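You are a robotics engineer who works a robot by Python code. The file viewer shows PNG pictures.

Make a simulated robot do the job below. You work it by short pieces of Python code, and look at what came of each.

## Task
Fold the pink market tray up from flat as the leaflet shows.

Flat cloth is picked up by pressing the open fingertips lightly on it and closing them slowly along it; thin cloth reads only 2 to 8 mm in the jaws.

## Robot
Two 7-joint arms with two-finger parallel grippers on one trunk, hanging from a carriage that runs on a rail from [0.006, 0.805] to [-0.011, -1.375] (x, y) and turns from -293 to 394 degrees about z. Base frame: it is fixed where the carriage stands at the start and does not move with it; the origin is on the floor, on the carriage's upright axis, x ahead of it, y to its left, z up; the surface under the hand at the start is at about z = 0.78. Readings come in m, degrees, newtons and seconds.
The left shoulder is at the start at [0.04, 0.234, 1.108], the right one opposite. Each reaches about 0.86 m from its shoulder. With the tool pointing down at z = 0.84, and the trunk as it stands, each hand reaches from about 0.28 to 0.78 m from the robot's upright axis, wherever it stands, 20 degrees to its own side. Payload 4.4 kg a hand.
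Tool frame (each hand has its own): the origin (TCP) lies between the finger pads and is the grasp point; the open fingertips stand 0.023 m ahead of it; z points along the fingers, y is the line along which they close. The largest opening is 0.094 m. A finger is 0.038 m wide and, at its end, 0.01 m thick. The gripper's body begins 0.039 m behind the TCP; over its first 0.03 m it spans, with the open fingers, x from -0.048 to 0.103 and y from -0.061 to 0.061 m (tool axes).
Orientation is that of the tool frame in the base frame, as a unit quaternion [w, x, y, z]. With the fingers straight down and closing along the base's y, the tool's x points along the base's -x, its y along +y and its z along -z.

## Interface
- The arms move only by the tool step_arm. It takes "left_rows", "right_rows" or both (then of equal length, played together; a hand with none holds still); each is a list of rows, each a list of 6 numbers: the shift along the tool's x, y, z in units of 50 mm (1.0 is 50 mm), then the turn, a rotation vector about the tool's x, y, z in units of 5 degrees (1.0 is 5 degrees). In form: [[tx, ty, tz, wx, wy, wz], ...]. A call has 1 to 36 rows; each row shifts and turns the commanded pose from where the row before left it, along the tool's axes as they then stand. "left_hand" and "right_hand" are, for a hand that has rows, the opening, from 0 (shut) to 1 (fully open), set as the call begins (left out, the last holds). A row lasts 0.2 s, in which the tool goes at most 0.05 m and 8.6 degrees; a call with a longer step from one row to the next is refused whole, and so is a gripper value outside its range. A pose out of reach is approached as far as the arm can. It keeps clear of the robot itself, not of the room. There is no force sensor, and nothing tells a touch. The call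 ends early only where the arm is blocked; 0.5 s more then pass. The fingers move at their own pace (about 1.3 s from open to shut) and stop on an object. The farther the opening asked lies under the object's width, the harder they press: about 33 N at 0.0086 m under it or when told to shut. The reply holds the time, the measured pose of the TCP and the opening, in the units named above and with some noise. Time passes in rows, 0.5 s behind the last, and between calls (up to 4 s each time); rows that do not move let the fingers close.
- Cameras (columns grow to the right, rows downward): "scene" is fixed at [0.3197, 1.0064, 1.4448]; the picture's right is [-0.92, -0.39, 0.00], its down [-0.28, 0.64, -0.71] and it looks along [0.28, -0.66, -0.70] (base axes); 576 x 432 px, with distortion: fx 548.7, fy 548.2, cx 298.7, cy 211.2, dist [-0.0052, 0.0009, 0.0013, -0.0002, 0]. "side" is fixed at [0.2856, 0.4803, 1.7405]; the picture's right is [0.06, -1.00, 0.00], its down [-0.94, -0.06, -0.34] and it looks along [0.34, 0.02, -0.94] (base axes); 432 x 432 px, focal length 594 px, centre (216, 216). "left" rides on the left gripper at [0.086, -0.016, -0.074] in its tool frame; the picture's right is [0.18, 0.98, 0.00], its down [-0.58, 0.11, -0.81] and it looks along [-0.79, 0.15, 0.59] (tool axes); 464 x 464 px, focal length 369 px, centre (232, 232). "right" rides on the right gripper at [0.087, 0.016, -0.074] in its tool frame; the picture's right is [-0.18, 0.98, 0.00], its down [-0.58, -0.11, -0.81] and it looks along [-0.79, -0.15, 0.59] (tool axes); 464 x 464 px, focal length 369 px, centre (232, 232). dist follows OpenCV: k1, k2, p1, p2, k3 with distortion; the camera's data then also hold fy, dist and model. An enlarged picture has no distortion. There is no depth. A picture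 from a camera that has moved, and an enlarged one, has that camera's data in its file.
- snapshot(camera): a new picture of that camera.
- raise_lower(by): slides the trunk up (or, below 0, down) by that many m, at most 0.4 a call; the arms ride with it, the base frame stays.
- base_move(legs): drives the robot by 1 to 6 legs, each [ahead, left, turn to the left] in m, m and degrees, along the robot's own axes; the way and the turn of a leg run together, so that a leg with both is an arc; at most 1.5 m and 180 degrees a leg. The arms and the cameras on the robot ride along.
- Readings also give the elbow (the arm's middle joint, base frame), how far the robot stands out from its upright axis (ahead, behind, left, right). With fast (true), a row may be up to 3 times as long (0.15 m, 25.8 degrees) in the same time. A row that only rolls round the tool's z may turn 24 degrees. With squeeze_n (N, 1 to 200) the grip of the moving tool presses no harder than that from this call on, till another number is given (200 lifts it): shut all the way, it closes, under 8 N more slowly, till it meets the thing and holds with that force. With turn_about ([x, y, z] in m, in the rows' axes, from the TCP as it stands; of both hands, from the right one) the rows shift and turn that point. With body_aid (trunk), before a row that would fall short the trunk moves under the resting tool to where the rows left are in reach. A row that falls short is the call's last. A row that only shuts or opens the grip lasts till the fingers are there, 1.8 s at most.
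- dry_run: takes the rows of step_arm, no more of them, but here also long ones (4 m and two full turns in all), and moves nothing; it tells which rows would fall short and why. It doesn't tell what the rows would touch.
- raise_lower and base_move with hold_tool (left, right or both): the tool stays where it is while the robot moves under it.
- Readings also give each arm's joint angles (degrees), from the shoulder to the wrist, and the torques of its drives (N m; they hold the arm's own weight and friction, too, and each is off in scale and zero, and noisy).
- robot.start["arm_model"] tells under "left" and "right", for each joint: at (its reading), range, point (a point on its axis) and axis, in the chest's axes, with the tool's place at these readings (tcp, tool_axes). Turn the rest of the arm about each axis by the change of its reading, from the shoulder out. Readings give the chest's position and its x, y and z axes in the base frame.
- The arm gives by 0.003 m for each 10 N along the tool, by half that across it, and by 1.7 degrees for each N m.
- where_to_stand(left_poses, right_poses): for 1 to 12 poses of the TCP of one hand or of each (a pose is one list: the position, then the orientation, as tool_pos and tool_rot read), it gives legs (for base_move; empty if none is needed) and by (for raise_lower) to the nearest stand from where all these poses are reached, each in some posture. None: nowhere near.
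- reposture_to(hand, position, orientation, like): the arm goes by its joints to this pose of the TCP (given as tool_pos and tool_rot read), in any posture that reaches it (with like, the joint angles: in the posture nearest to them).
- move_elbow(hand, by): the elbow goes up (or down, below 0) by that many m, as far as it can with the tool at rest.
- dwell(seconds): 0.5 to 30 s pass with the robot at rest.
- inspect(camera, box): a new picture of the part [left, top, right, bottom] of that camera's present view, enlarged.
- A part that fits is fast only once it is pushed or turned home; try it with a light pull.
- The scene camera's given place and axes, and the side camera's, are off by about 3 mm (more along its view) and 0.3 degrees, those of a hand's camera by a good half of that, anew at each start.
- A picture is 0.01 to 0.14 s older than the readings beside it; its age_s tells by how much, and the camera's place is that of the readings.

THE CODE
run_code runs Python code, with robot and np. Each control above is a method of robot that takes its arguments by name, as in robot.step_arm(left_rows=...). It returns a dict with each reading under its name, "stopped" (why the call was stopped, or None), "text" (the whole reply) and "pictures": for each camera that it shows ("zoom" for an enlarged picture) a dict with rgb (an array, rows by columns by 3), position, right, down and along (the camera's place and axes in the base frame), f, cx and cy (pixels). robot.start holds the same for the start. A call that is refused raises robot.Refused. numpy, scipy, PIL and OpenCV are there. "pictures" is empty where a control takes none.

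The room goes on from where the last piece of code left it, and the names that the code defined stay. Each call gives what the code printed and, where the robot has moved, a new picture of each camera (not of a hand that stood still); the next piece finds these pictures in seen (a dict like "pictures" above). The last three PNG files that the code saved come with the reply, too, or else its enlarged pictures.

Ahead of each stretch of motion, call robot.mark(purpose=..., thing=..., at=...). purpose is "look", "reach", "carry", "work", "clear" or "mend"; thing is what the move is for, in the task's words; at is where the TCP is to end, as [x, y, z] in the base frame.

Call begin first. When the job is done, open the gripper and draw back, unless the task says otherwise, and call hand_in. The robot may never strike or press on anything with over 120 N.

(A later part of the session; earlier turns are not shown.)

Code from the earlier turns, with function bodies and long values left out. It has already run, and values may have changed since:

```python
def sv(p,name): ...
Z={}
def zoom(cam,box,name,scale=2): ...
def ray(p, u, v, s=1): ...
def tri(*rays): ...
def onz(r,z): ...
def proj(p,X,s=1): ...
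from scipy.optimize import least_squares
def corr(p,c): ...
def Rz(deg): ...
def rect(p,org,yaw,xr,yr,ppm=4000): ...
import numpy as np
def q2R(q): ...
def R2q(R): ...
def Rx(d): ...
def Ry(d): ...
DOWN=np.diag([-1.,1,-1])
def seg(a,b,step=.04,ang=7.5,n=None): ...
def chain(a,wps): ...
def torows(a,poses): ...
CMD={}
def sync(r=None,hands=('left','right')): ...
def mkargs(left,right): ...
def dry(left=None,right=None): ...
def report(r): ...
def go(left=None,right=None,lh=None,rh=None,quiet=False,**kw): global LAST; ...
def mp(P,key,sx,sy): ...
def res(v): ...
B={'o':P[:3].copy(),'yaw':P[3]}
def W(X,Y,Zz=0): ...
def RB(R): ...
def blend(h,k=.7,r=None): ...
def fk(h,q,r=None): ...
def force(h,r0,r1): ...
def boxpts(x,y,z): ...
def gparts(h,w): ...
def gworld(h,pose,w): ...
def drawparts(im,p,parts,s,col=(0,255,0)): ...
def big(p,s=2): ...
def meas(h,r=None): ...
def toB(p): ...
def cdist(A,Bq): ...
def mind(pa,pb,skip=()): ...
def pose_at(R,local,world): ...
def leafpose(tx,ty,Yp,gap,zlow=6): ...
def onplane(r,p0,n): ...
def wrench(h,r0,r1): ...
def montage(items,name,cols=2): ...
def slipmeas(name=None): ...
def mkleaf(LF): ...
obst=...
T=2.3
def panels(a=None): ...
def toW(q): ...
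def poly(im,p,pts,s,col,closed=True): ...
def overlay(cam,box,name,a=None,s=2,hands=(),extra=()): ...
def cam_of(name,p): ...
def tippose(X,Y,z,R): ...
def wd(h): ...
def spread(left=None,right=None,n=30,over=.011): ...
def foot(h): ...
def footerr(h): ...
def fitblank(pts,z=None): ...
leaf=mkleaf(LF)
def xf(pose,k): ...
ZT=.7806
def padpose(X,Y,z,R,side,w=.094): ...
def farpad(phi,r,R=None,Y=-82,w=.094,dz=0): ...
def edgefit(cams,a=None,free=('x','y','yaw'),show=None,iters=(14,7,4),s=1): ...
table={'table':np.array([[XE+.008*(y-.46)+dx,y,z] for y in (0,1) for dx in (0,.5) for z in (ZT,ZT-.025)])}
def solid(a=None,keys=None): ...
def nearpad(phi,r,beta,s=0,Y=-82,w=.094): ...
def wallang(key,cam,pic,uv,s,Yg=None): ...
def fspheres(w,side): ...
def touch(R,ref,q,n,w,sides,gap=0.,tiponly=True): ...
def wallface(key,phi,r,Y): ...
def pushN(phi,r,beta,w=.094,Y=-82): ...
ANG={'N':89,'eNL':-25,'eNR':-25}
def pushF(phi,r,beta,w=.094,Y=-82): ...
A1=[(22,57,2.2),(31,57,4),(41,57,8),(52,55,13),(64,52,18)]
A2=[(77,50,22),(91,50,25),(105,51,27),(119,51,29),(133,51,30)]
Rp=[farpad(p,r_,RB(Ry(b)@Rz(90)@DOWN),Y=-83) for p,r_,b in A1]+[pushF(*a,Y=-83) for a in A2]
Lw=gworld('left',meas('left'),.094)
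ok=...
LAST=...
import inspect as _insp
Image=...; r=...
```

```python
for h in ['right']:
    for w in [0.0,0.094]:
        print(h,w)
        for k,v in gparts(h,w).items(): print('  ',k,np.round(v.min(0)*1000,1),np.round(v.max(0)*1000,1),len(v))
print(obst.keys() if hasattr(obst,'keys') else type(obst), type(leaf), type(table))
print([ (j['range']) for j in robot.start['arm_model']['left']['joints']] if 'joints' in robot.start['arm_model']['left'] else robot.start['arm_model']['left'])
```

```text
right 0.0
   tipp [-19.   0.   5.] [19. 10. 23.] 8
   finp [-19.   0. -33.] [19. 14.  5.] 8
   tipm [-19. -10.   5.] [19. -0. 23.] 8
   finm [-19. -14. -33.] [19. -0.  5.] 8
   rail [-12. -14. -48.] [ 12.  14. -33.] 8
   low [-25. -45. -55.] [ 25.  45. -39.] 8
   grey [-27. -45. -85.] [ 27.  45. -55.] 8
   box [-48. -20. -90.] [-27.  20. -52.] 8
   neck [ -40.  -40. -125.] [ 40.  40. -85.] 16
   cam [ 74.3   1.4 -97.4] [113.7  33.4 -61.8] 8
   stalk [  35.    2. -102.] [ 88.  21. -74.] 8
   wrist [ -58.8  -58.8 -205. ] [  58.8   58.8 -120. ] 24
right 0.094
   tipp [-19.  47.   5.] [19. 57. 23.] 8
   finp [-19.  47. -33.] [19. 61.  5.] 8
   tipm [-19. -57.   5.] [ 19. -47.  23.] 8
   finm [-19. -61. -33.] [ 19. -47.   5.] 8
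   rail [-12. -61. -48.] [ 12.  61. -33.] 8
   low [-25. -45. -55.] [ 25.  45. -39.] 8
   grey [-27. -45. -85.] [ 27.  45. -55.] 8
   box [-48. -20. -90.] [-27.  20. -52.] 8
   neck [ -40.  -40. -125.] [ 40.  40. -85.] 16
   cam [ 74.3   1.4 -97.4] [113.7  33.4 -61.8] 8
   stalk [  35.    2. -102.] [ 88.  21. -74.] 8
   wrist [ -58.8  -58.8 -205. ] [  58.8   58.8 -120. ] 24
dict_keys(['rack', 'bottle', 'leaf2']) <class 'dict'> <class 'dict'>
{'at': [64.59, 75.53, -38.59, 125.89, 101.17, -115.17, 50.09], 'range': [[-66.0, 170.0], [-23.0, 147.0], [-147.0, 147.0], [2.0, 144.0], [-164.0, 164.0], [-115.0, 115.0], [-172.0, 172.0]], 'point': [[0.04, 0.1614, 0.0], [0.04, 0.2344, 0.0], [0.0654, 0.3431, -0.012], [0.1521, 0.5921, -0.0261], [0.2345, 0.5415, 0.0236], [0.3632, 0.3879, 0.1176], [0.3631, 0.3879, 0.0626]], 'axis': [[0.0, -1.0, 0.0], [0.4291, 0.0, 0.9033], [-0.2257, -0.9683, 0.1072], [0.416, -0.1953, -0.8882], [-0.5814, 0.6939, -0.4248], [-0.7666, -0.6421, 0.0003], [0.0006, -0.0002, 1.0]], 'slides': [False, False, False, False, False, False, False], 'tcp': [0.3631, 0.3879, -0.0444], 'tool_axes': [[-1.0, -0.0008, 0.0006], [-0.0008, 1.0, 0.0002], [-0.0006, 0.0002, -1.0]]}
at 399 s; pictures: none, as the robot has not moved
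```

```python
def lerp_path(h,wps): return chain(CMD[h],wps)
def tipat(X,Y,z,R,ref=(0,0,23)):
    """pose with tool point ref (mm) at blank point (X,Y,z)"""
    return (W(X,Y,z)-R@np.array(ref)/1000,R)
def checkpath(L,Rr,wl,wr,a=None,skip=(),others=True,every=1):
    n=max(len(L or []),len(Rr or []))
    S=solid(a if a is not None else ANG)
    for i in range(0,n,every):
        pl=(L[min(i,len(L)-1)] if L else meas('left')); pr=(Rr[min(i,len(Rr)-1)] if Rr else meas('right'))
        gl=gworld('left',pl,wl); gr=gworld('right',pr,wr)
        S2={k:v for k,v in S.items() if k not in skip}
        print(i,'LR',mind(gl,gr),'L-blank',mind(gl,S2),'R-blank',mind(gr,S2),'L-obs',mind(gl,{**leaf,**obst})[:3:2],'R-obs',mind(gr,{**leaf,**obst})[:3:2])
saveCMD=dict(CMD)
blend('right')
B['yaw']=8.55; B['o']=np.array([0.5259,0.4510,0.7829])
RP=RB(Rz(90)@DOWN)
YP=-62
pR=chain(CMD['right'],[(*tipat(-5,-86,76,RB(Ry(10)@Rz(90)@DOWN)),dict(n=4)),(*tipat(-58,-78,74,RB(Ry(2)@Rz(90)@DOWN)),dict(n=3)),(*tipat(-66,-66,52,RP),dict(n=2)),(*tipat(-66.8,YP,22,RP),dict(n=3))])
# target tray pose
BT={'o':np.array([0.5055,0.4640,0.7829]),'yaw':-0.45}
def WT(X,Y,z): return BT['o']+Rz(BT['yaw'])@np.array([X,Y,z])/1000
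RL15=Rz(BT['yaw'])@Ry(15)@DOWN
wait=(WT(152,42,48)-RL15@np.array([19,0,23])/1000,RL15)
pL=chain(CMD['left'],[(*tipat(-19,50,16,RB(DOWN)),dict(n=2)),(*tipat(50,62,45,Rz(5)@Ry(6)@DOWN),dict(n=4)),(*wait,dict(n=6))])
print(len(pL),len(pR))
checkpath(pL,pR,.094,.066)
dry(pL,pR)
```

```text
12 12
0 LR (np.float64(52.5), 'wrist', 'box') L-blank (np.float64(0.3), 'tipm', 'base') R-blank (np.float64(55.0), 'tipm', 'F') L-obs (np.float64(191.2), 'leaf') R-obs (np.float64(118.1), 'leaf')
1 LR (np.float64(48.9), 'wrist', 'box') L-blank (np.float64(16.0), 'tipp', 'base') R-blank (np.float64(53.2), 'tipp', 'N') L-obs (np.float64(195.9), 'leaf') R-obs (np.float64(132.8), 'leaf')
2 LR (np.float64(39.0), 'wrist', 'box') L-blank (np.float64(22.7), 'tipm', 'base') R-blank (np.float64(40.2), 'tipp', 'N') L-obs (np.float64(182.6), 'leaf') R-obs (np.float64(147.3), 'leaf')
3 LR (np.float64(39.6), 'wrist', 'wrist') L-blank (np.float64(29.4), 'tipm', 'base') R-blank (np.float64(29.3), 'tipp', 'N') L-obs (np.float64(169.1), 'leaf') R-obs (np.float64(147.2), 'rack')
4 LR (np.float64(49.1), 'wrist', 'wrist') L-blank (np.float64(36.2), 'tipm', 'base') R-blank (np.float64(19.2), 'tipp', 'N') L-obs (np.float64(154.9), 'leaf') R-obs (np.float64(146.5), 'rack')
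5 LR (np.float64(63.5), 'wrist', 'wrist') L-blank (np.float64(43.0), 'tipp', 'eFL') R-blank (np.float64(16.3), 'tipp', 'N') L-obs (np.float64(141.3), 'leaf') R-obs (np.float64(145.7), 'rack')
6 LR (np.float64(61.0), 'cam', 'box') L-blank (np.float64(42.1), 'tipm', 'F') R-blank (np.float64(25.8), 'tipp', 'N') L-obs (np.float64(124.4), 'leaf') R-obs (np.float64(146.5), 'rack')
7 LR (np.float64(59.4), 'cam', 'box') L-blank (np.float64(41.2), 'tipm', 'F') R-blank (np.float64(26.0), 'tipp', 'N') L-obs (np.float64(107.6), 'leaf') R-obs (np.float64(150.2), 'rack')
8 LR (np.float64(69.5), 'cam', 'grey') L-blank (np.float64(40.4), 'tipm', 'F') R-blank (np.float64(30.0), 'tipp', 'N') L-obs (np.float64(89.5), 'leaf') R-obs (np.float64(155.1), 'rack')
9 LR (np.float64(78.3), 'cam', 'grey') L-blank (np.float64(39.7), 'tipm', 'F') R-blank (np.float64(30.2), 'tipp', 'N') L-obs (np.float64(71.5), 'leaf') R-obs (np.float64(155.8), 'rack')
10 LR (np.float64(93.0), 'cam', 'grey') L-blank (np.float64(42.4), 'tipm', 'F') R-blank (np.float64(26.4), 'rail', 'N') L-obs (np.float64(53.5), 'leaf') R-obs (np.float64(157.1), 'rack')
11 LR (np.float64(109.6), 'cam', 'wrist') L-blank (np.float64(46.3), 'tipm', 'F') R-blank (np.float64(16.4), 'rail', 'N') L-obs (np.float64(35.0), 'leaf') R-obs (np.float64(158.5), 'rack')
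left hand would fall short: row 12 (row 12: the arm is stretched; short by 0.014 m and 1.0 degrees; no clear posture reaches the last pose from here; it does with the tool turned by [0.0, -30.0, 0.0] degrees about the base axes; with body_aid the robot looks for a place from which the rows are in reach)
at 399 s; pictures: scene, side
```

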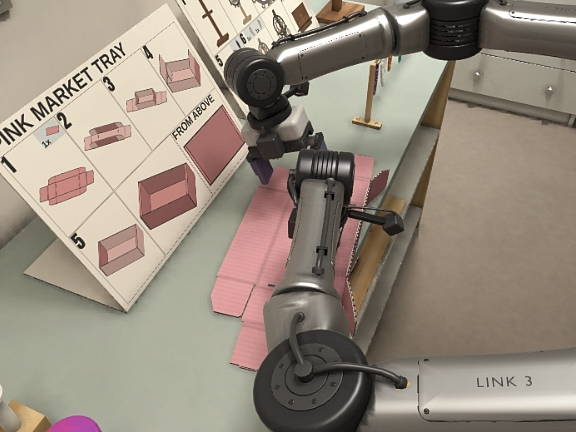

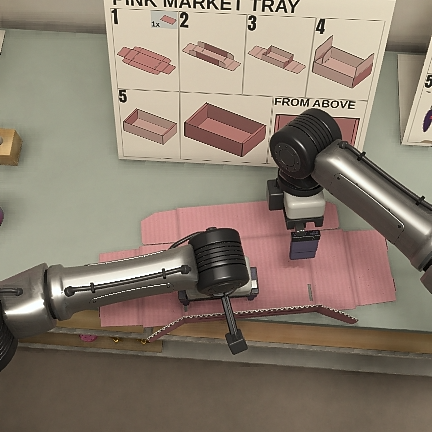

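```python
RL10=Rz(BT['yaw'])@Ry(10)@DOWN
wait=(WT(138,46,30)-RL10@np.array([19,0,23])/1000,RL10)
pL=chain(CMD['left'],[(*tipat(-19,50,16,RB(DOWN)),dict(n=2)),(*tipat(50,62,36,Rz(5)@Ry(4)@DOWN),dict(n=4)),(*wait,dict(n=6))])
r=dry(pL,pR)
if 'fall short' not in r['text']:
    robot.mark(purpose='reach',thing='near long wall of the pink tray (to tip the blank), far wall edge',at=list(map(float,pR[-1][0])))
    r=go(pL,pR,lh=1.0,rh=0.7,squeeze_n=200)
    overlay('side',[80,180,410,360],'ov1',a=ANG,s=2,hands=('left','right'))
    overlay('right',[0,0,464,464],'ov3',a=ANG,s=1,hands=('right',))
```

```text
every row is in reach
left pos [0.6691 0.5077 0.832 ] err mm [ 2.5 -1.  -0.3] deg [ 0.18  0.1  -0.14] w 0.0934 q [78.2, -3.3, -83.1, 29.0, 82.7, -92.0, 30.7]
right pos [0.4681 0.3767 0.8258] err mm [-1.  -3.1 -2.1] deg [-0.06 -0.25 -0.04] w 0.066 q [78.2, 31.0, -95.2, 108.3, 76.6, -82.5, -19.0]
at 403 s; pictures: scene, right, left, side, ov1.png, ov3.png
```

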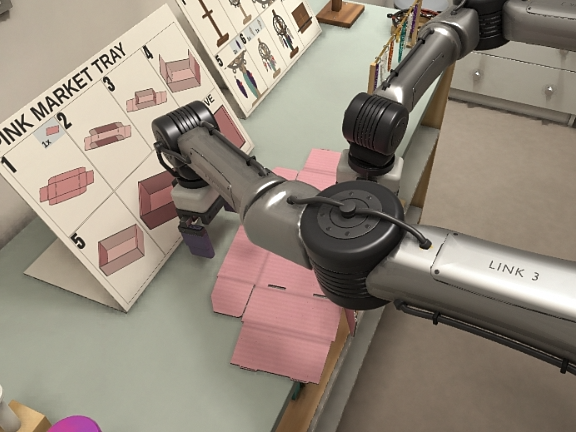

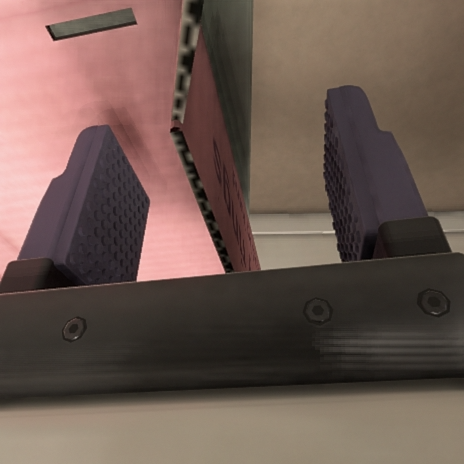

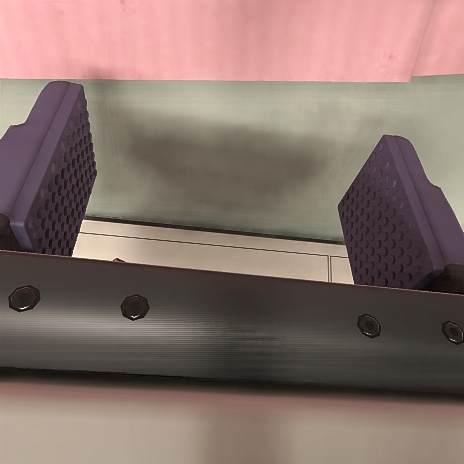

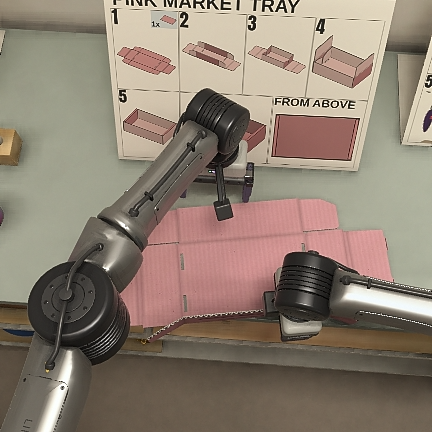

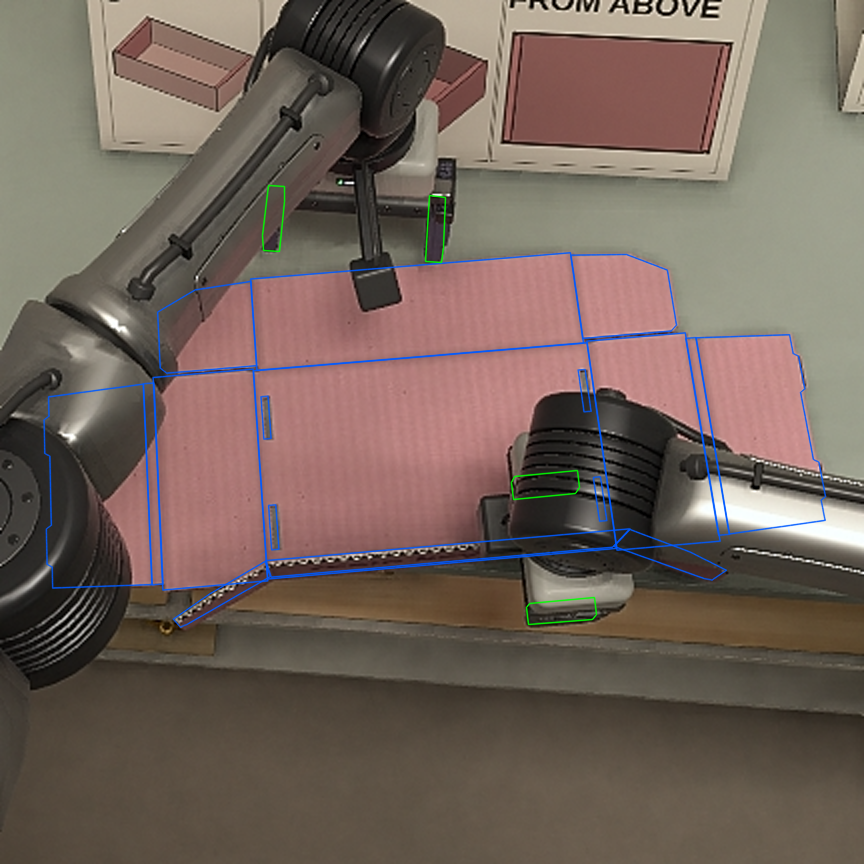

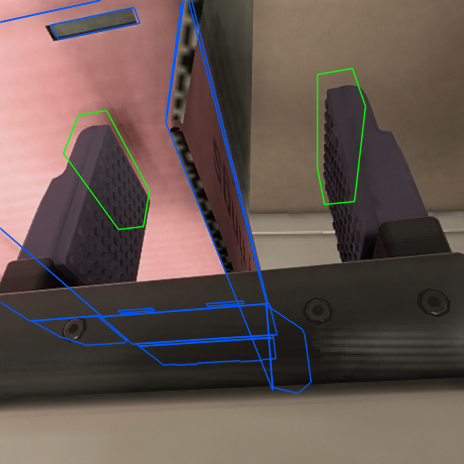

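```python
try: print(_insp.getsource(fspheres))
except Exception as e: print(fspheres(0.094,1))
p=zoom('left',[0,60,200,260],'fz1',2)
p=zoom('left',[290,110,464,284],'fz2',2)
print(p['rgb'].shape)
```

```text
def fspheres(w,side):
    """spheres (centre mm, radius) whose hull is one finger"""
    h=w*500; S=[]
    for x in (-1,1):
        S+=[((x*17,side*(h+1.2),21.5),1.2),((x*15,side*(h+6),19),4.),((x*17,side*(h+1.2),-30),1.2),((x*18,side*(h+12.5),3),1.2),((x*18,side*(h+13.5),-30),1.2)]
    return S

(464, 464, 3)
at 403 s; pictures: fz1.png, fz2.png
```

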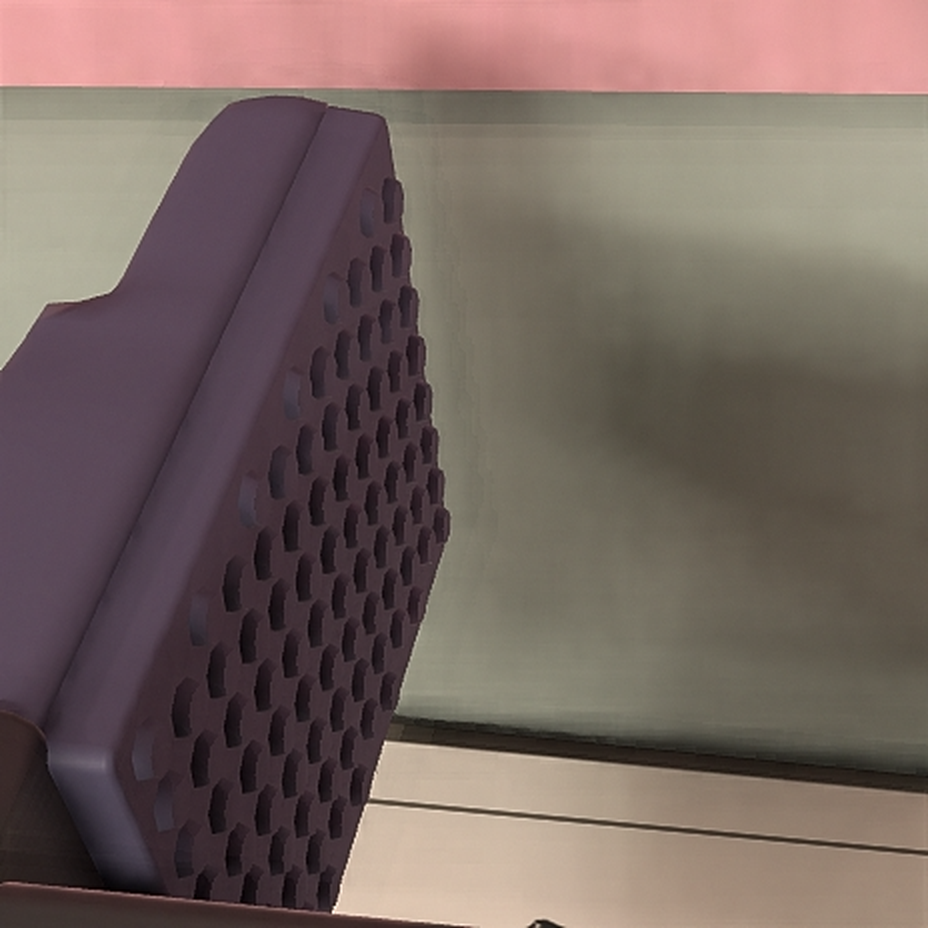

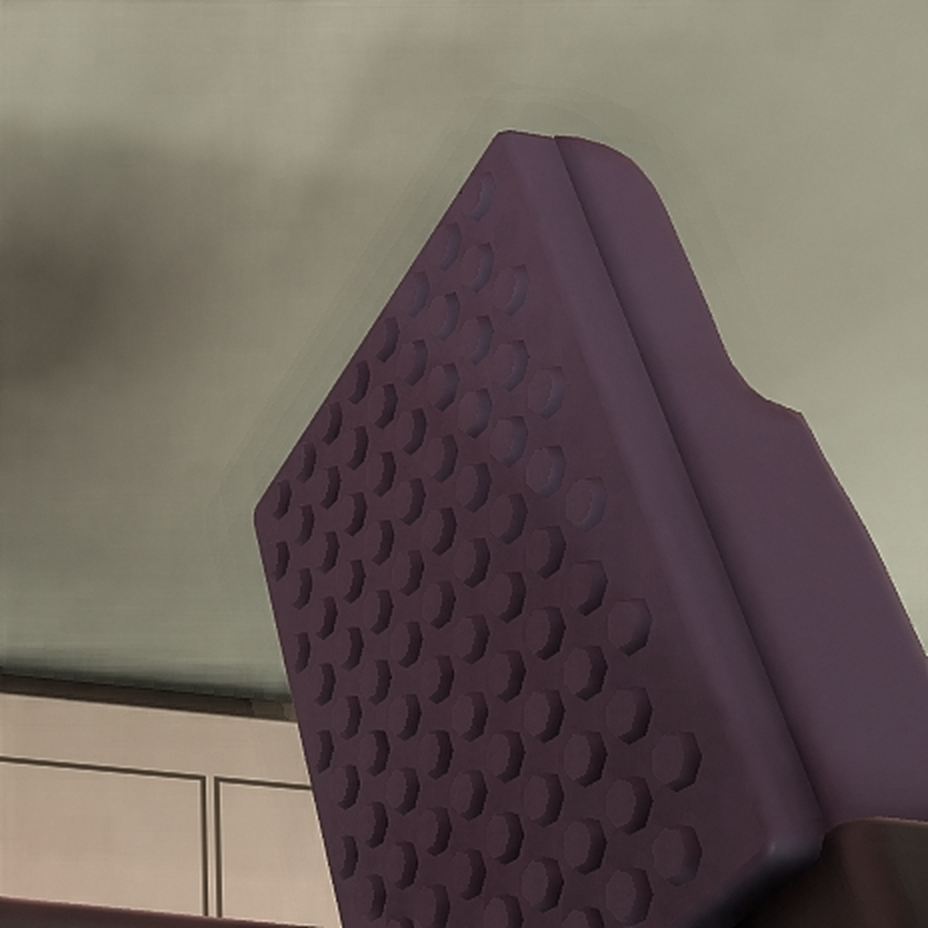

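```python
def totool(h,pic,uv,s,ytool):
    p=cam_of(h,Z[pic]); u=(uv[0]+.5)/s-.5; v=(uv[1]+.5)/s-.5
    d=np.array(p['along'])+(u-p['cx'])/p['f']*np.array(p['right'])+(v-p['cy'])/p['f']*np.array(p['down'])
    P_,R_=meas(h); o=(np.array(p['position'])-P_)@R_; d=d@R_
    return np.round((o+d*(ytool/1000-o[1])/d[1])*1000,1)
for uv in [(385,115),(448,545),(108,762),(330,912)]: print(totool('left','fz1',uv,2,-47.3))
for uv in [(503,132),(254,516),(772,850),(342,926)]: print(totool('left','fz2',uv,2,47.3))
```

```text
[ 15.9 -47.3  25.3]
[-23.4 -47.3  24.8]
[ 16.6 -47.3 -27.7]
[-21.7 -47.3 -12. ]
[19.4 47.3 19.8]
[-17.1  47.3  19.7]
[ 19.5  47.3 -30.2]
[-17.3  47.3 -14.7]
at 403 s; pictures: none, as the robot has not moved
```

```python
blend('right',.8); blend('left',.6)
robot.mark(purpose='reach',thing='near long wall of the pink tray',at=list(map(float,CMD['right'][0])))
r=go(None,[CMD['right']],rh=0.0)
rPinch=r
pr,Rr_=meas('right'); YP=toB(pr)[1]; HZ=pr[2]-(ZT+T/2000)
print('YP',YP,'hinge ahead of TCP',HZ)
if 0.0<=wd('right')<0.004:
    def holdN(gam,dz=0.,Bq=None,Y=None):
        """right hand pinching the near wall, which leans inward by gam degrees"""
        Bq=Bq or BT; Rq=Rz(Bq['yaw']); hinge=Bq['o']+Rq@np.array([-66.8,YP if Y is None else Y,-T/2+dz])/1000
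        R=Rq@Ry(gam)@Rz(90)@DOWN
        return (hinge-R[:,2]*HZ,R)
    pR=chain(CMD['right'],[(*holdN(0,.5),dict(n=5))])+[holdN(g,.5) for g in (-4,-9,-14,-19,-23,-25)]
    def sideL(X,z,beta,Y=44):
        R=Rz(BT['yaw'])@Ry(beta)@DOWN
        return (WT(X,Y,z)-R@np.array([19,0,23])/1000,R)
    pL=[CMD['left']]*4+chain(CMD['left'],[(*sideL(136,9,10),dict(n=6))])
    robot.mark(purpose='work',thing='pink tray blank: square it and tip its far edge up',at=list(map(float,pR[-1][0])))
    r=go(pL,pR)
    B['o']=BT['o'].copy(); B['yaw']=BT['yaw']
    overlay('side',[80,170,410,360],'ov1',a=ANG,s=2,hands=('left',))
    overlay('scene',[140,120,420,400],'ov2',a=ANG,s=2,hands=('left',))
```

```text
left pos [0.669  0.5076 0.8318] err mm [ 0.9 -0.5 -0.3] deg [ 0.07  0.04 -0.06] w 0.0934 q [78.2, -3.3, -83.1, 29.0, 82.7, -92.0, 30.7]
right pos [0.4681 0.3768 0.826 ] err mm [-0.2 -0.5 -0.2] deg [-0.01 -0.05 -0.01] w 0.0026 q [78.2, 31.0, -95.2, 108.3, 76.6, -82.6, -19.0]
YP -64.78211152760007 hinge ahead of TCP 0.04425000000000001
left pos [0.664  0.5078 0.811 ] err mm [-0.5  1.  -0.3] deg [ 0.18  0.1  -0.14] w 0.0934 q [76.2, -3.4, -83.2, 28.9, 81.7, -90.3, 30.7]
right pos [0.4199 0.402  0.8212] err mm [ 0.4  2.1 -1.2] deg [ 0.19  0.27 -0.01] w 0.0023 q [76.3, 28.6, -101.7, 125.4, 45.2, -87.5, 13.0]
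at 407 s; pictures: scene, right, left, side, ov1.png, ov2.png
```

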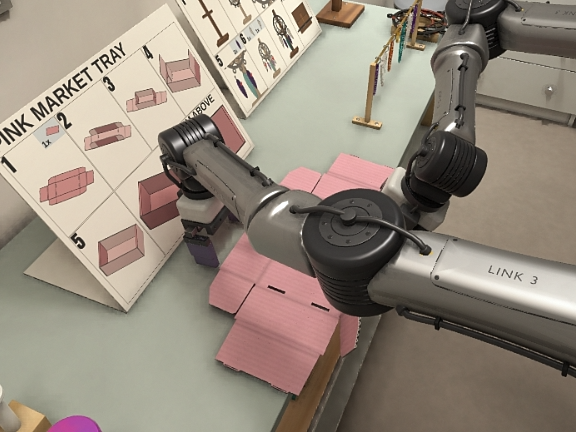

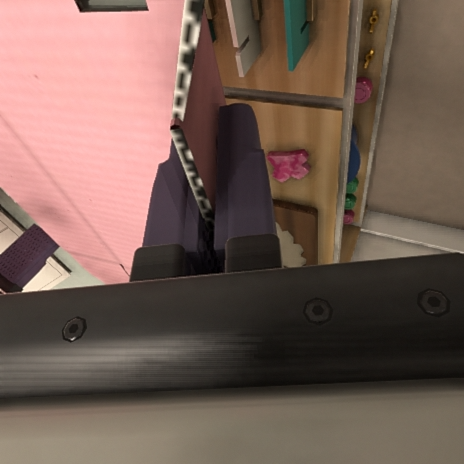

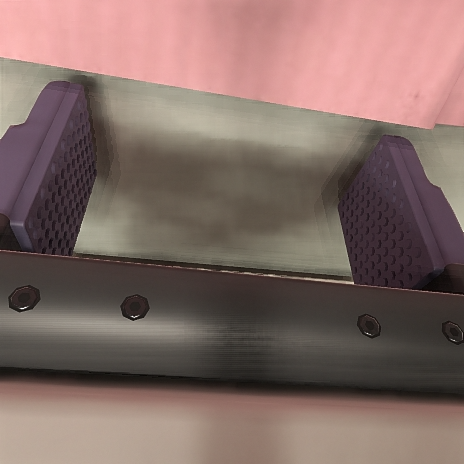

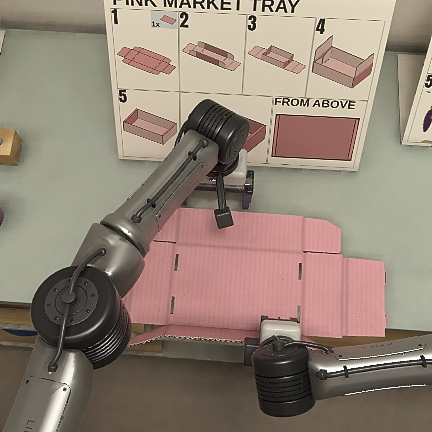

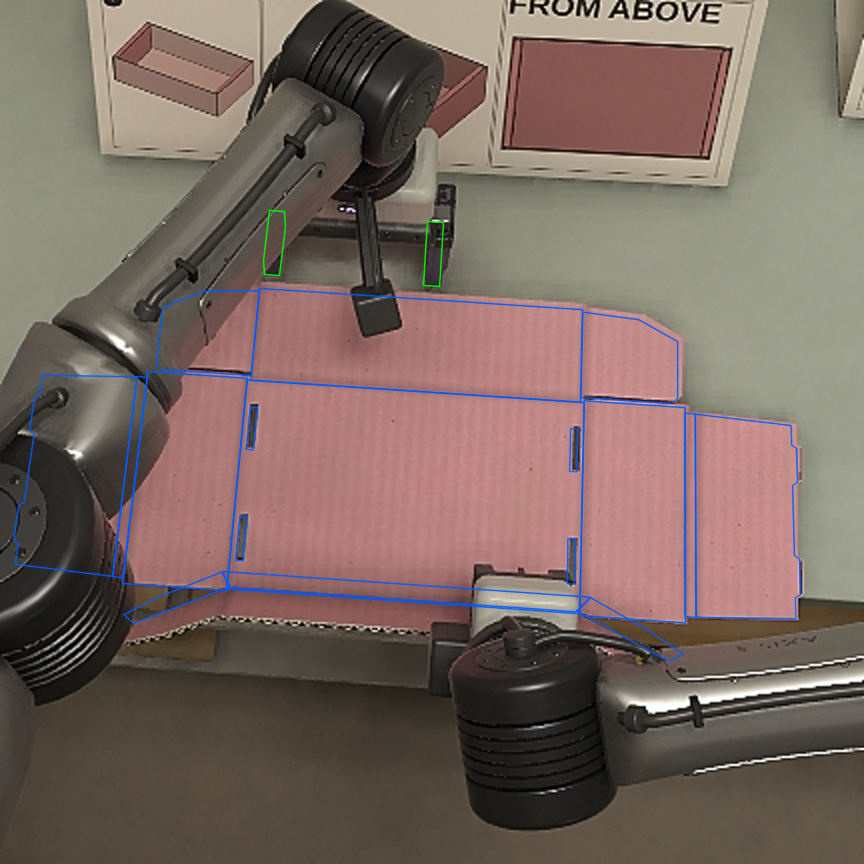

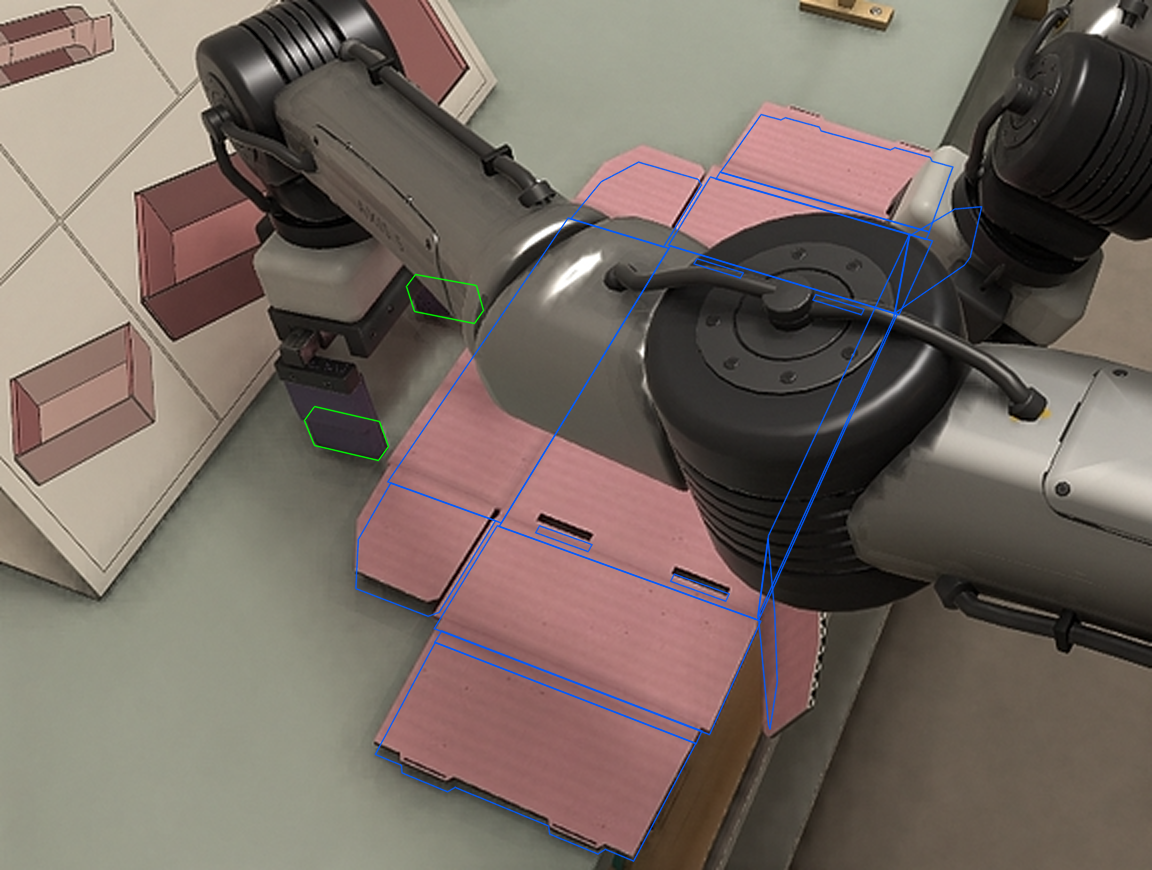

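```python
pR=[holdN(-25,-.7),holdN(-24,-2),holdN(-23,-3.3),holdN(-22,-4.3)]
pL=[CMD['left']]*3+chain(CMD['left'],[(*sideL(124,8,10),dict(n=3))])
robot.mark(purpose='work',thing='far long wall of the pink tray: raise its edge onto the left fingers',at=list(map(float,pL[-1][0])))
r=go(pL,pR)
def tiltpanels(th,phi=0,dz=0,a=None):
    a=dict(a or ANG); a['F']=phi; out={}
    for k,v in panels(a).items():
        p0=np.array([-66.8,0,-T/2]); out[k]=(v-p0)@Ry(-th).T+p0+[0,0,dz]
    return out
def overlay2(cam,box,name,PP,s=2,hands=()):
    p=robot.inspect(camera=cam,box=box)['pictures']['zoom']; Z[name]=p; q=cam_of(cam,p); im=big(p,s)
    for k,v in PP.items(): poly(im,q,toW(v),s,(0,90,255))
    for h in hands:
        g=gworld(h,meas(h),LAST[h+'_gripper_width']); drawparts(im,q,{k:g[k] for k in ('tipp','tipm')},s)
    Image.fromarray(im).save(name+'.png'); return p
PP=tiltpanels(14,0,-5,dict(ANG,N=82))
overlay2('side',[80,170,410,360],'ov1',PP,hands=('left',))
overlay2('scene',[140,120,420,400],'ov2',PP,hands=('left',))
```

```text
left pos [0.6519 0.5069 0.8096] err mm [-0.6  0.1 -0.7] deg [ 0.18  0.1  -0.14] w 0.0934 q [75.2, 0.3, -83.2, 37.7, 81.3, -90.6, 35.7]
right pos [0.422  0.4029 0.8184] err mm [ 0.4  3.  -0.1] deg [ 0.03  0.08 -0.12] w 0.0023 q [76.6, 28.5, -101.7, 123.9, 48.2, -85.9, 11.7]
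at 408 s; pictures: scene, left, side, ov1.png, ov2.png
```

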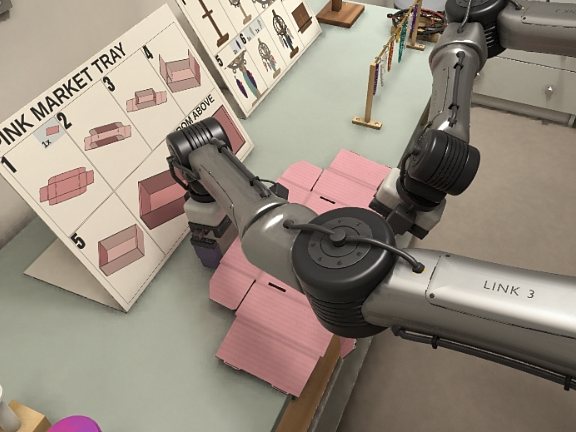

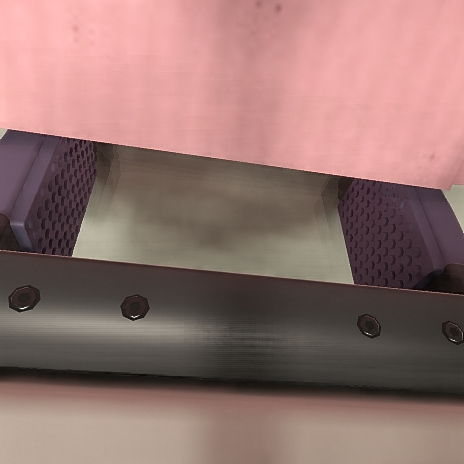

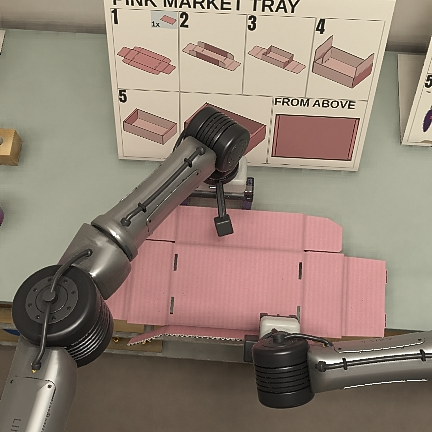

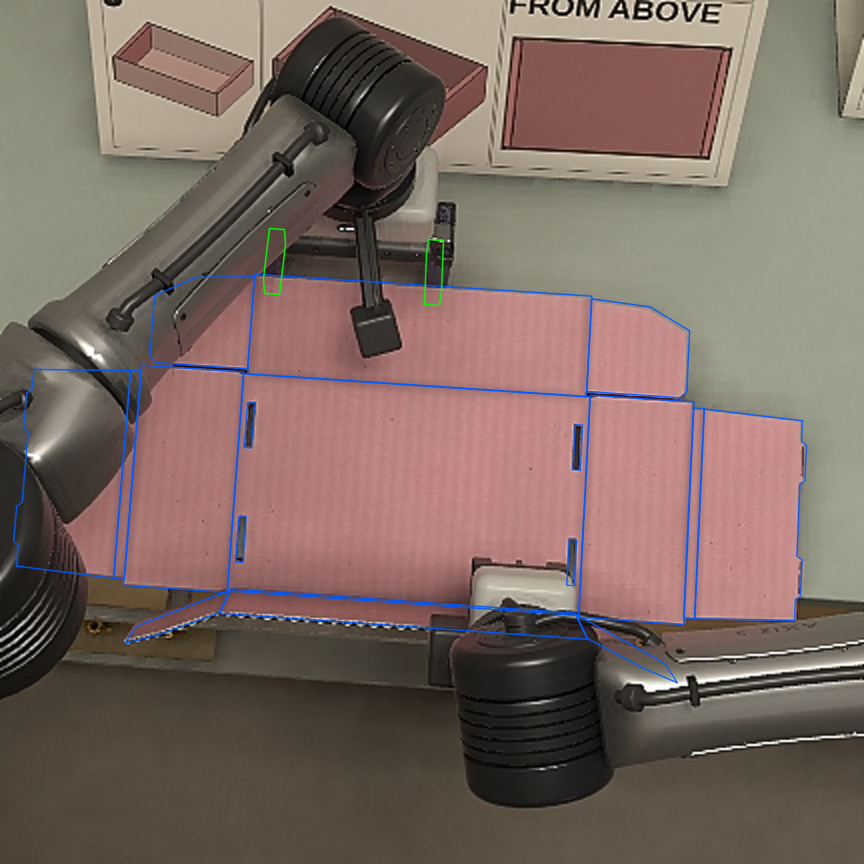

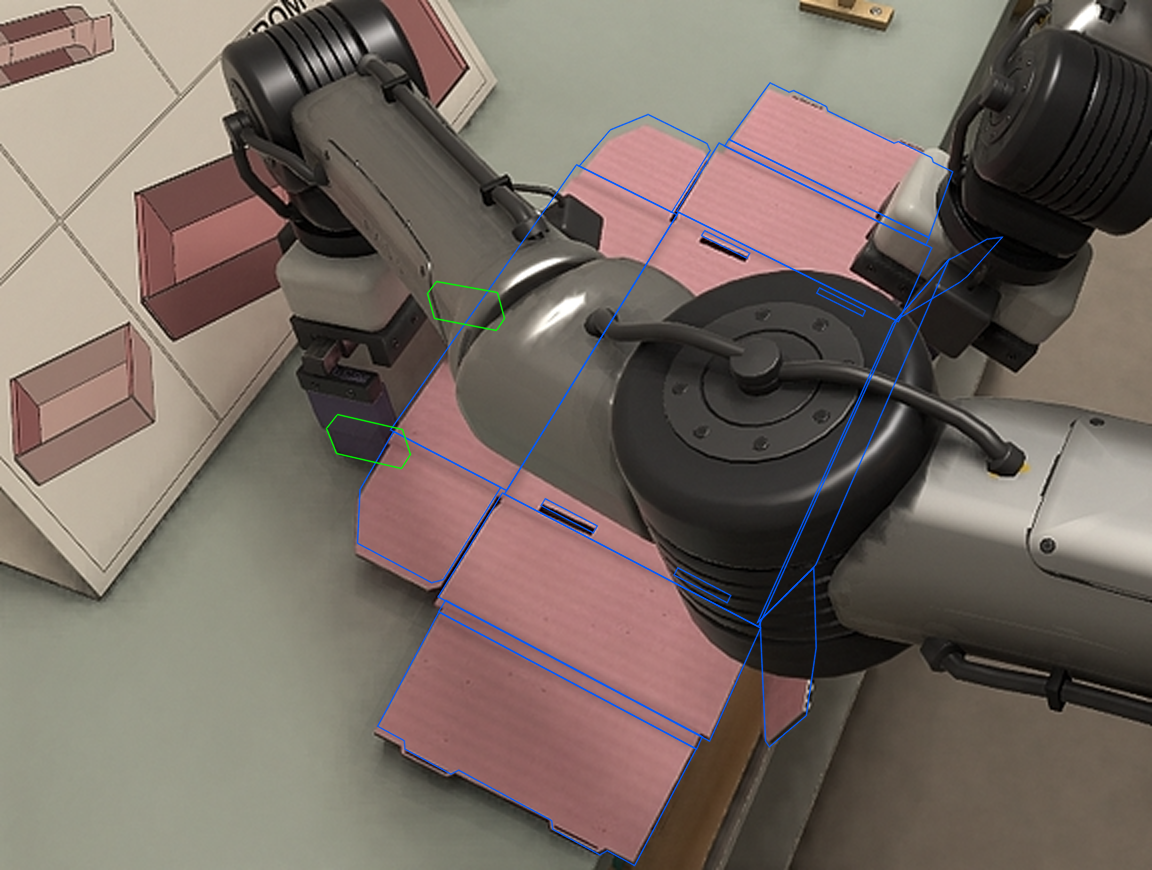

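```python
pl=robot.snapshot(camera='left')['pictures']['left']; Z['lf']=pl
pts=[('ov2','scene',2,(645,126),(111.9,-167,0)),('ov2','scene',2,(356,553),(111.9,167,0)),('ov2','scene',2,(769,91),(60.8,-238.7,0)),
     ('ov1','side',2,(687,332),(111.9,-167,0)),('ov1','side',2,(589,297),(129.5,-105.4,0)),('lf','left',1,(449,187),(129.5,105.4,0)),
     ('ov2','scene',2,(724,247),(35.2,-101.7,0)),('ov2','scene',2,(568,521),(35.2,101.7,0)),('ov1','side',2,(577,448),(35.2,-101.7,0)),('ov1','side',2,(250,425),(35.2,101.7,0)),('ov1','side',2,(241,539),(-35.2,101.7,0))]
def mpt(q,th,phi,dz,dx,dy):
    q=np.array(q,float)
    if q[0]>68: p0=np.array([66.8,0,-T/2]); q=(q-p0)@Ry(-phi).T+p0
    p0=np.array([-66.8,0,-T/2]); return (q-p0)@Ry(-th).T+p0+[dx,dy,dz]
def f(v): return np.concatenate([proj(cam_of(c,Z[n]),toW(mpt(q,*v)),s)-uv for n,c,s,uv,q in pts])
s=least_squares(f,[12,-2,-4,0,0]); print(np.round(s.x,2),np.round(s.fun,1))
e=mpt((129.5,44,-T),*s.x); print('edge bottom corner',e)
P_,R_=meas('left'); print('edge in tool',np.round((toW(e)-P_)@R_*1000,1))
```

```text
[ 9.3   0.34 -1.47 -0.76 -0.79] [-0.6  0.3  0.1  0.8 -2.  -1.2 -0.   0.3  1.   1.4  1.1 -0.6 -0.4  1.7 -0.3 -1.8  0.6 -0.8  0.9  0.1  0.6  0.1]
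edge bottom corner [126.286   43.208   28.3486]
edge in tool [19.8 -0.9  1.8]
at 408 s; pictures: none, as the robot has not moved
```

```python
def edgeL(phi,beta=10,pre=1.5,ov=21,Y=44,dX=-.8):
    a=np.radians(phi); E=np.array([66.8+dX+(62.7-pre)*np.cos(a)+T/2*np.sin(a),Y,-T/2+(62.7-pre)*np.sin(a)-T/2*np.cos(a)])
    R=RB(Ry(beta)@DOWN); return (toW(E)-R@np.array([19,0,23-ov])/1000,R)
c0=CMD['left']; print('now contact pt',toB(c0[0]+c0[1]@np.array([19,0,2])/1000))
pL=[(c0[0]+np.array([-.002,0,.0012]),c0[1]),(c0[0]+np.array([-.004,0,.002]),c0[1])]+[edgeL(p,pre=q) for p,q in ((32,1),(34,1.3),(37,1.5),(41,1.5),(45,1.5),(50,1.5),(55,1.5))]
pR=[holdN(-22,-4.3),holdN(-20,-3.6),holdN(-16,-2.2),holdN(-11,-.8),holdN(-6,0),holdN(-1,0),holdN(3,0),holdN(5,0),holdN(5,0)]
print([np.round(toB(p[0]+p[1]@np.array([19,0,2])/1000),1) for p in pL])
robot.mark(purpose='work',thing='far long wall of the pink tray: fold up',at=list(map(float,pL[-1][0])))
r=go(pL,pR)
A2=dict(ANG,N=95,F=55)
overlay('side',[80,170,410,360],'ov1',a=A2,hands=('left',))
overlay('scene',[140,120,420,400],'ov2',a=A2,hands=('left',))
```

```text
now contact pt [127.6466  44.      28.681 ]
[array([125.6,  44. ,  29.9]), array([123.6,  44. ,  30.7]), array([118.9,  44. ,  30.6]), array([117.5,  44. ,  32.2]), array([115.6,  44. ,  34.8]), array([112.9,  44. ,  38.1]), array([110.1,  44. ,  41.3]), array([106.2,  44. ,  45. ]), array([102. ,  44. ,  48.3])]
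left pos [0.6306 0.512  0.8334] err mm [3.7 5.  3.5] deg [-0.16 -0.24  1.27] w 0.0933 q [76.6, 7.1, -83.8, 52.5, 83.8, -92.2, 45.1]
right pos [0.4356 0.4011 0.8207] err mm [-6.4  1.4 -5.1] deg [-0.6   1.97  1.45] w 0.0026 q [76.5, 27.7, -94.7, 108.3, 82.1, -85.0, -8.9]
at 411 s; pictures: scene, right, left, side, ov1.png, ov2.png
```

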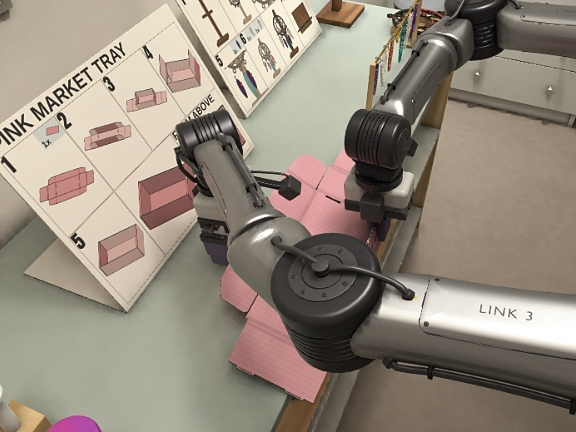

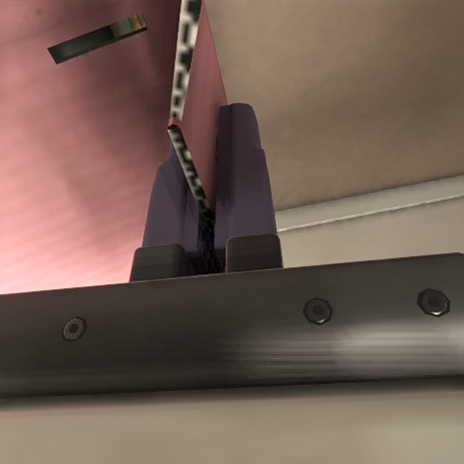

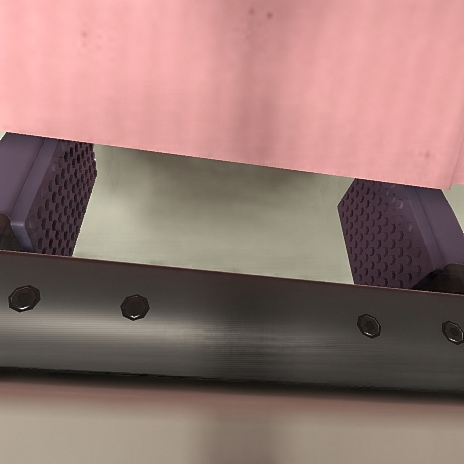

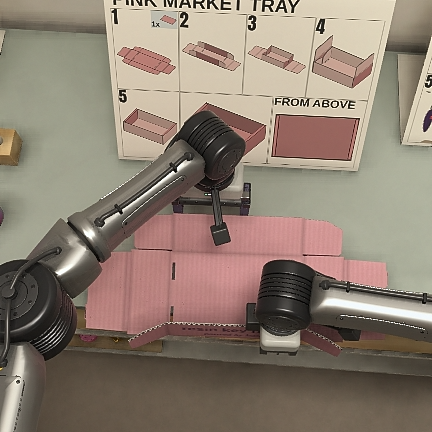

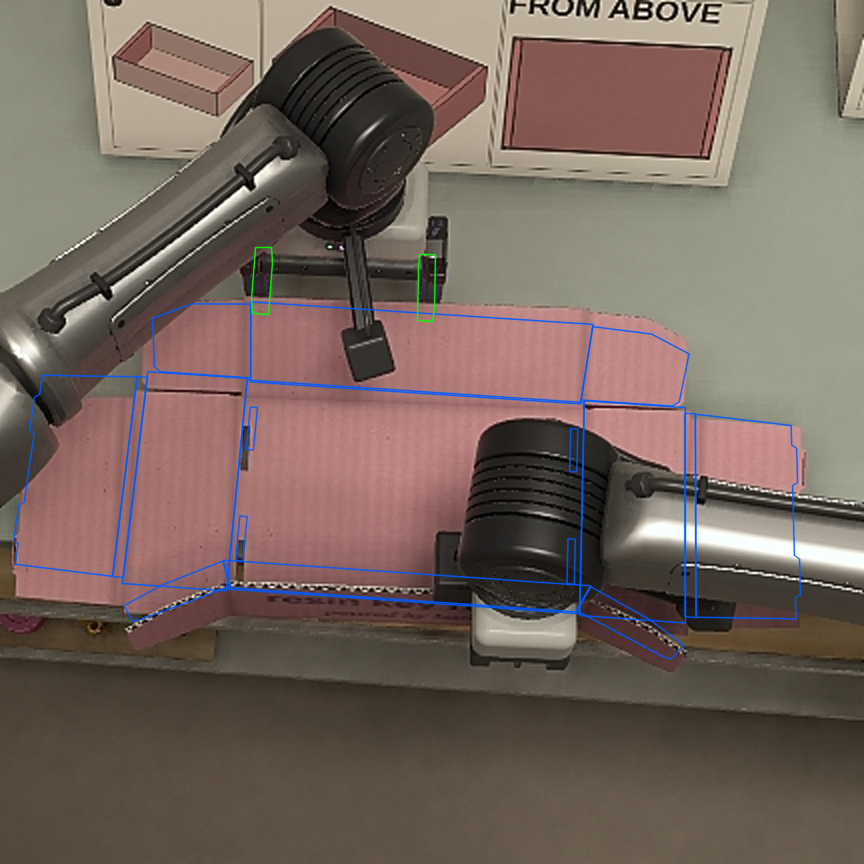

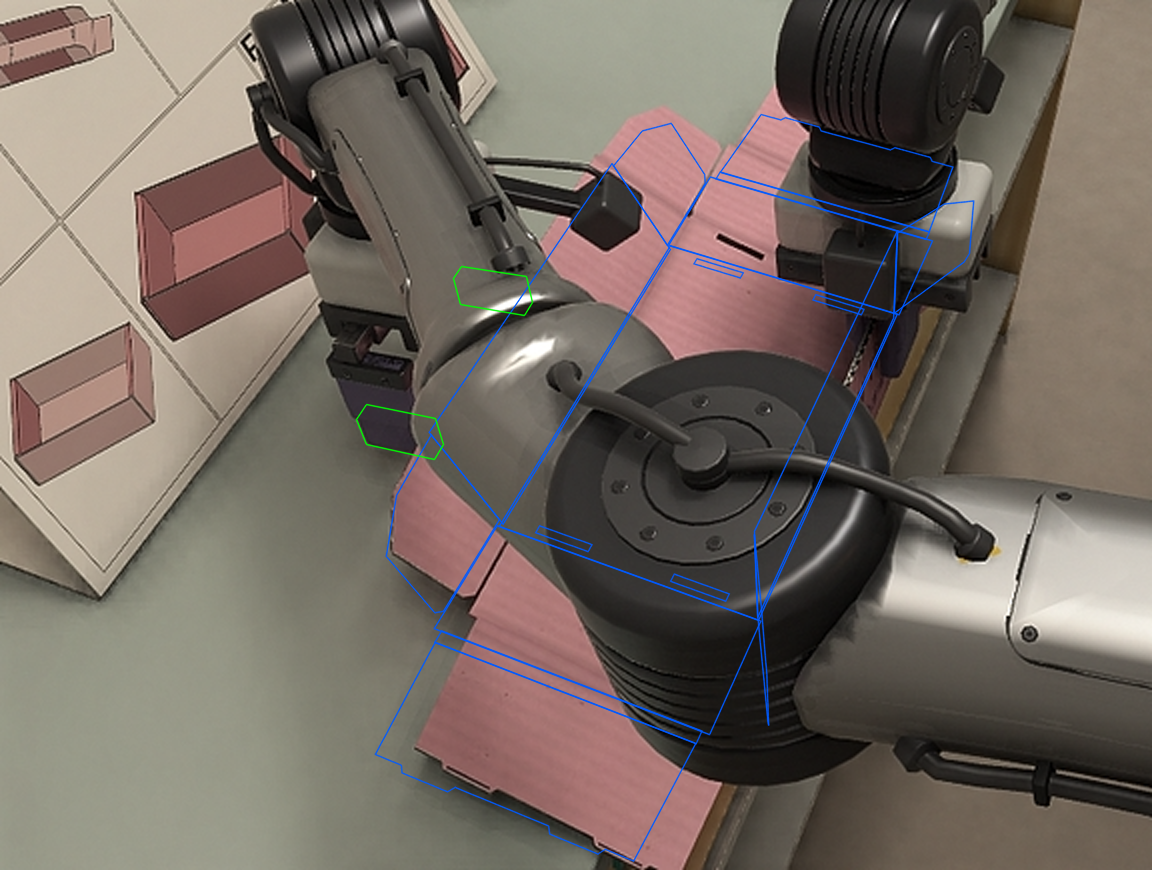

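```python
print(LAST['text'])
print('right wrench',wrench('right',rPinch,LAST))
zoom('scene',[210,230,330,350],'s1',2)
zoom('scene',[270,140,390,230],'s2',2)
zoom('side',[290,205,400,315],'s3',2)
```

```text
time: 410.6
left_tool_pos: [0.6306, 0.512, 0.8334]
left_tool_rot: [-0.085, -0.007, 0.996, -0.002]
left_gripper_width: 0.0933
left_joint angles: [76.6, 7.1, -83.8, 52.5, 83.8, -92.2, 45.1]
left_joint torques: [14.94, -6.48, 3.52, 5.97, 2.11, -1.94, -0.42]
left_elbow: [0.4054, 0.719, 1.0246]
right_tool_pos: [0.4356, 0.4011, 0.8207]
right_tool_rot: [0.047, 0.712, -0.7, -0.039]
right_gripper_width: 0.0026
right_joint angles: [76.5, 27.7, -94.7, 108.3, 82.1, -85.0, -8.9]
right_joint torques: [30.33, -0.16, 17.76, -5.52, -3.08, 1.66, 0.68]
right_elbow: [0.385, 0.087, 1.0263]
left joints allow a turn about the tool's z of: [210.0, -130.0]
right joints allow a turn about the tool's z of: [180.0, -160.0]
trunk travel left (down, up): [-0.327, 0.443]
robot x, y, heading: [0.0006, 0.4637, 1.1]
stands out: [0.716, 0.094, 0.325, 0.445]
chest position: [0.0022, 0.4605, 1.1098]
chest axes: [[0.9999, 0.0151, 0.0], [-0.0151, 0.9999, 0.0], [0.0, 0.0, 1.0]]
right wrench (array([-21.55,  -8.04,  -6.98,   0.65,  -0.41,   0.44]), array([-0.47,  0.15,  0.25,  0.07, -0.01, -0.01, -0.01]))
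at 411 s; pictures: s1.png, s2.png, s3.png
```

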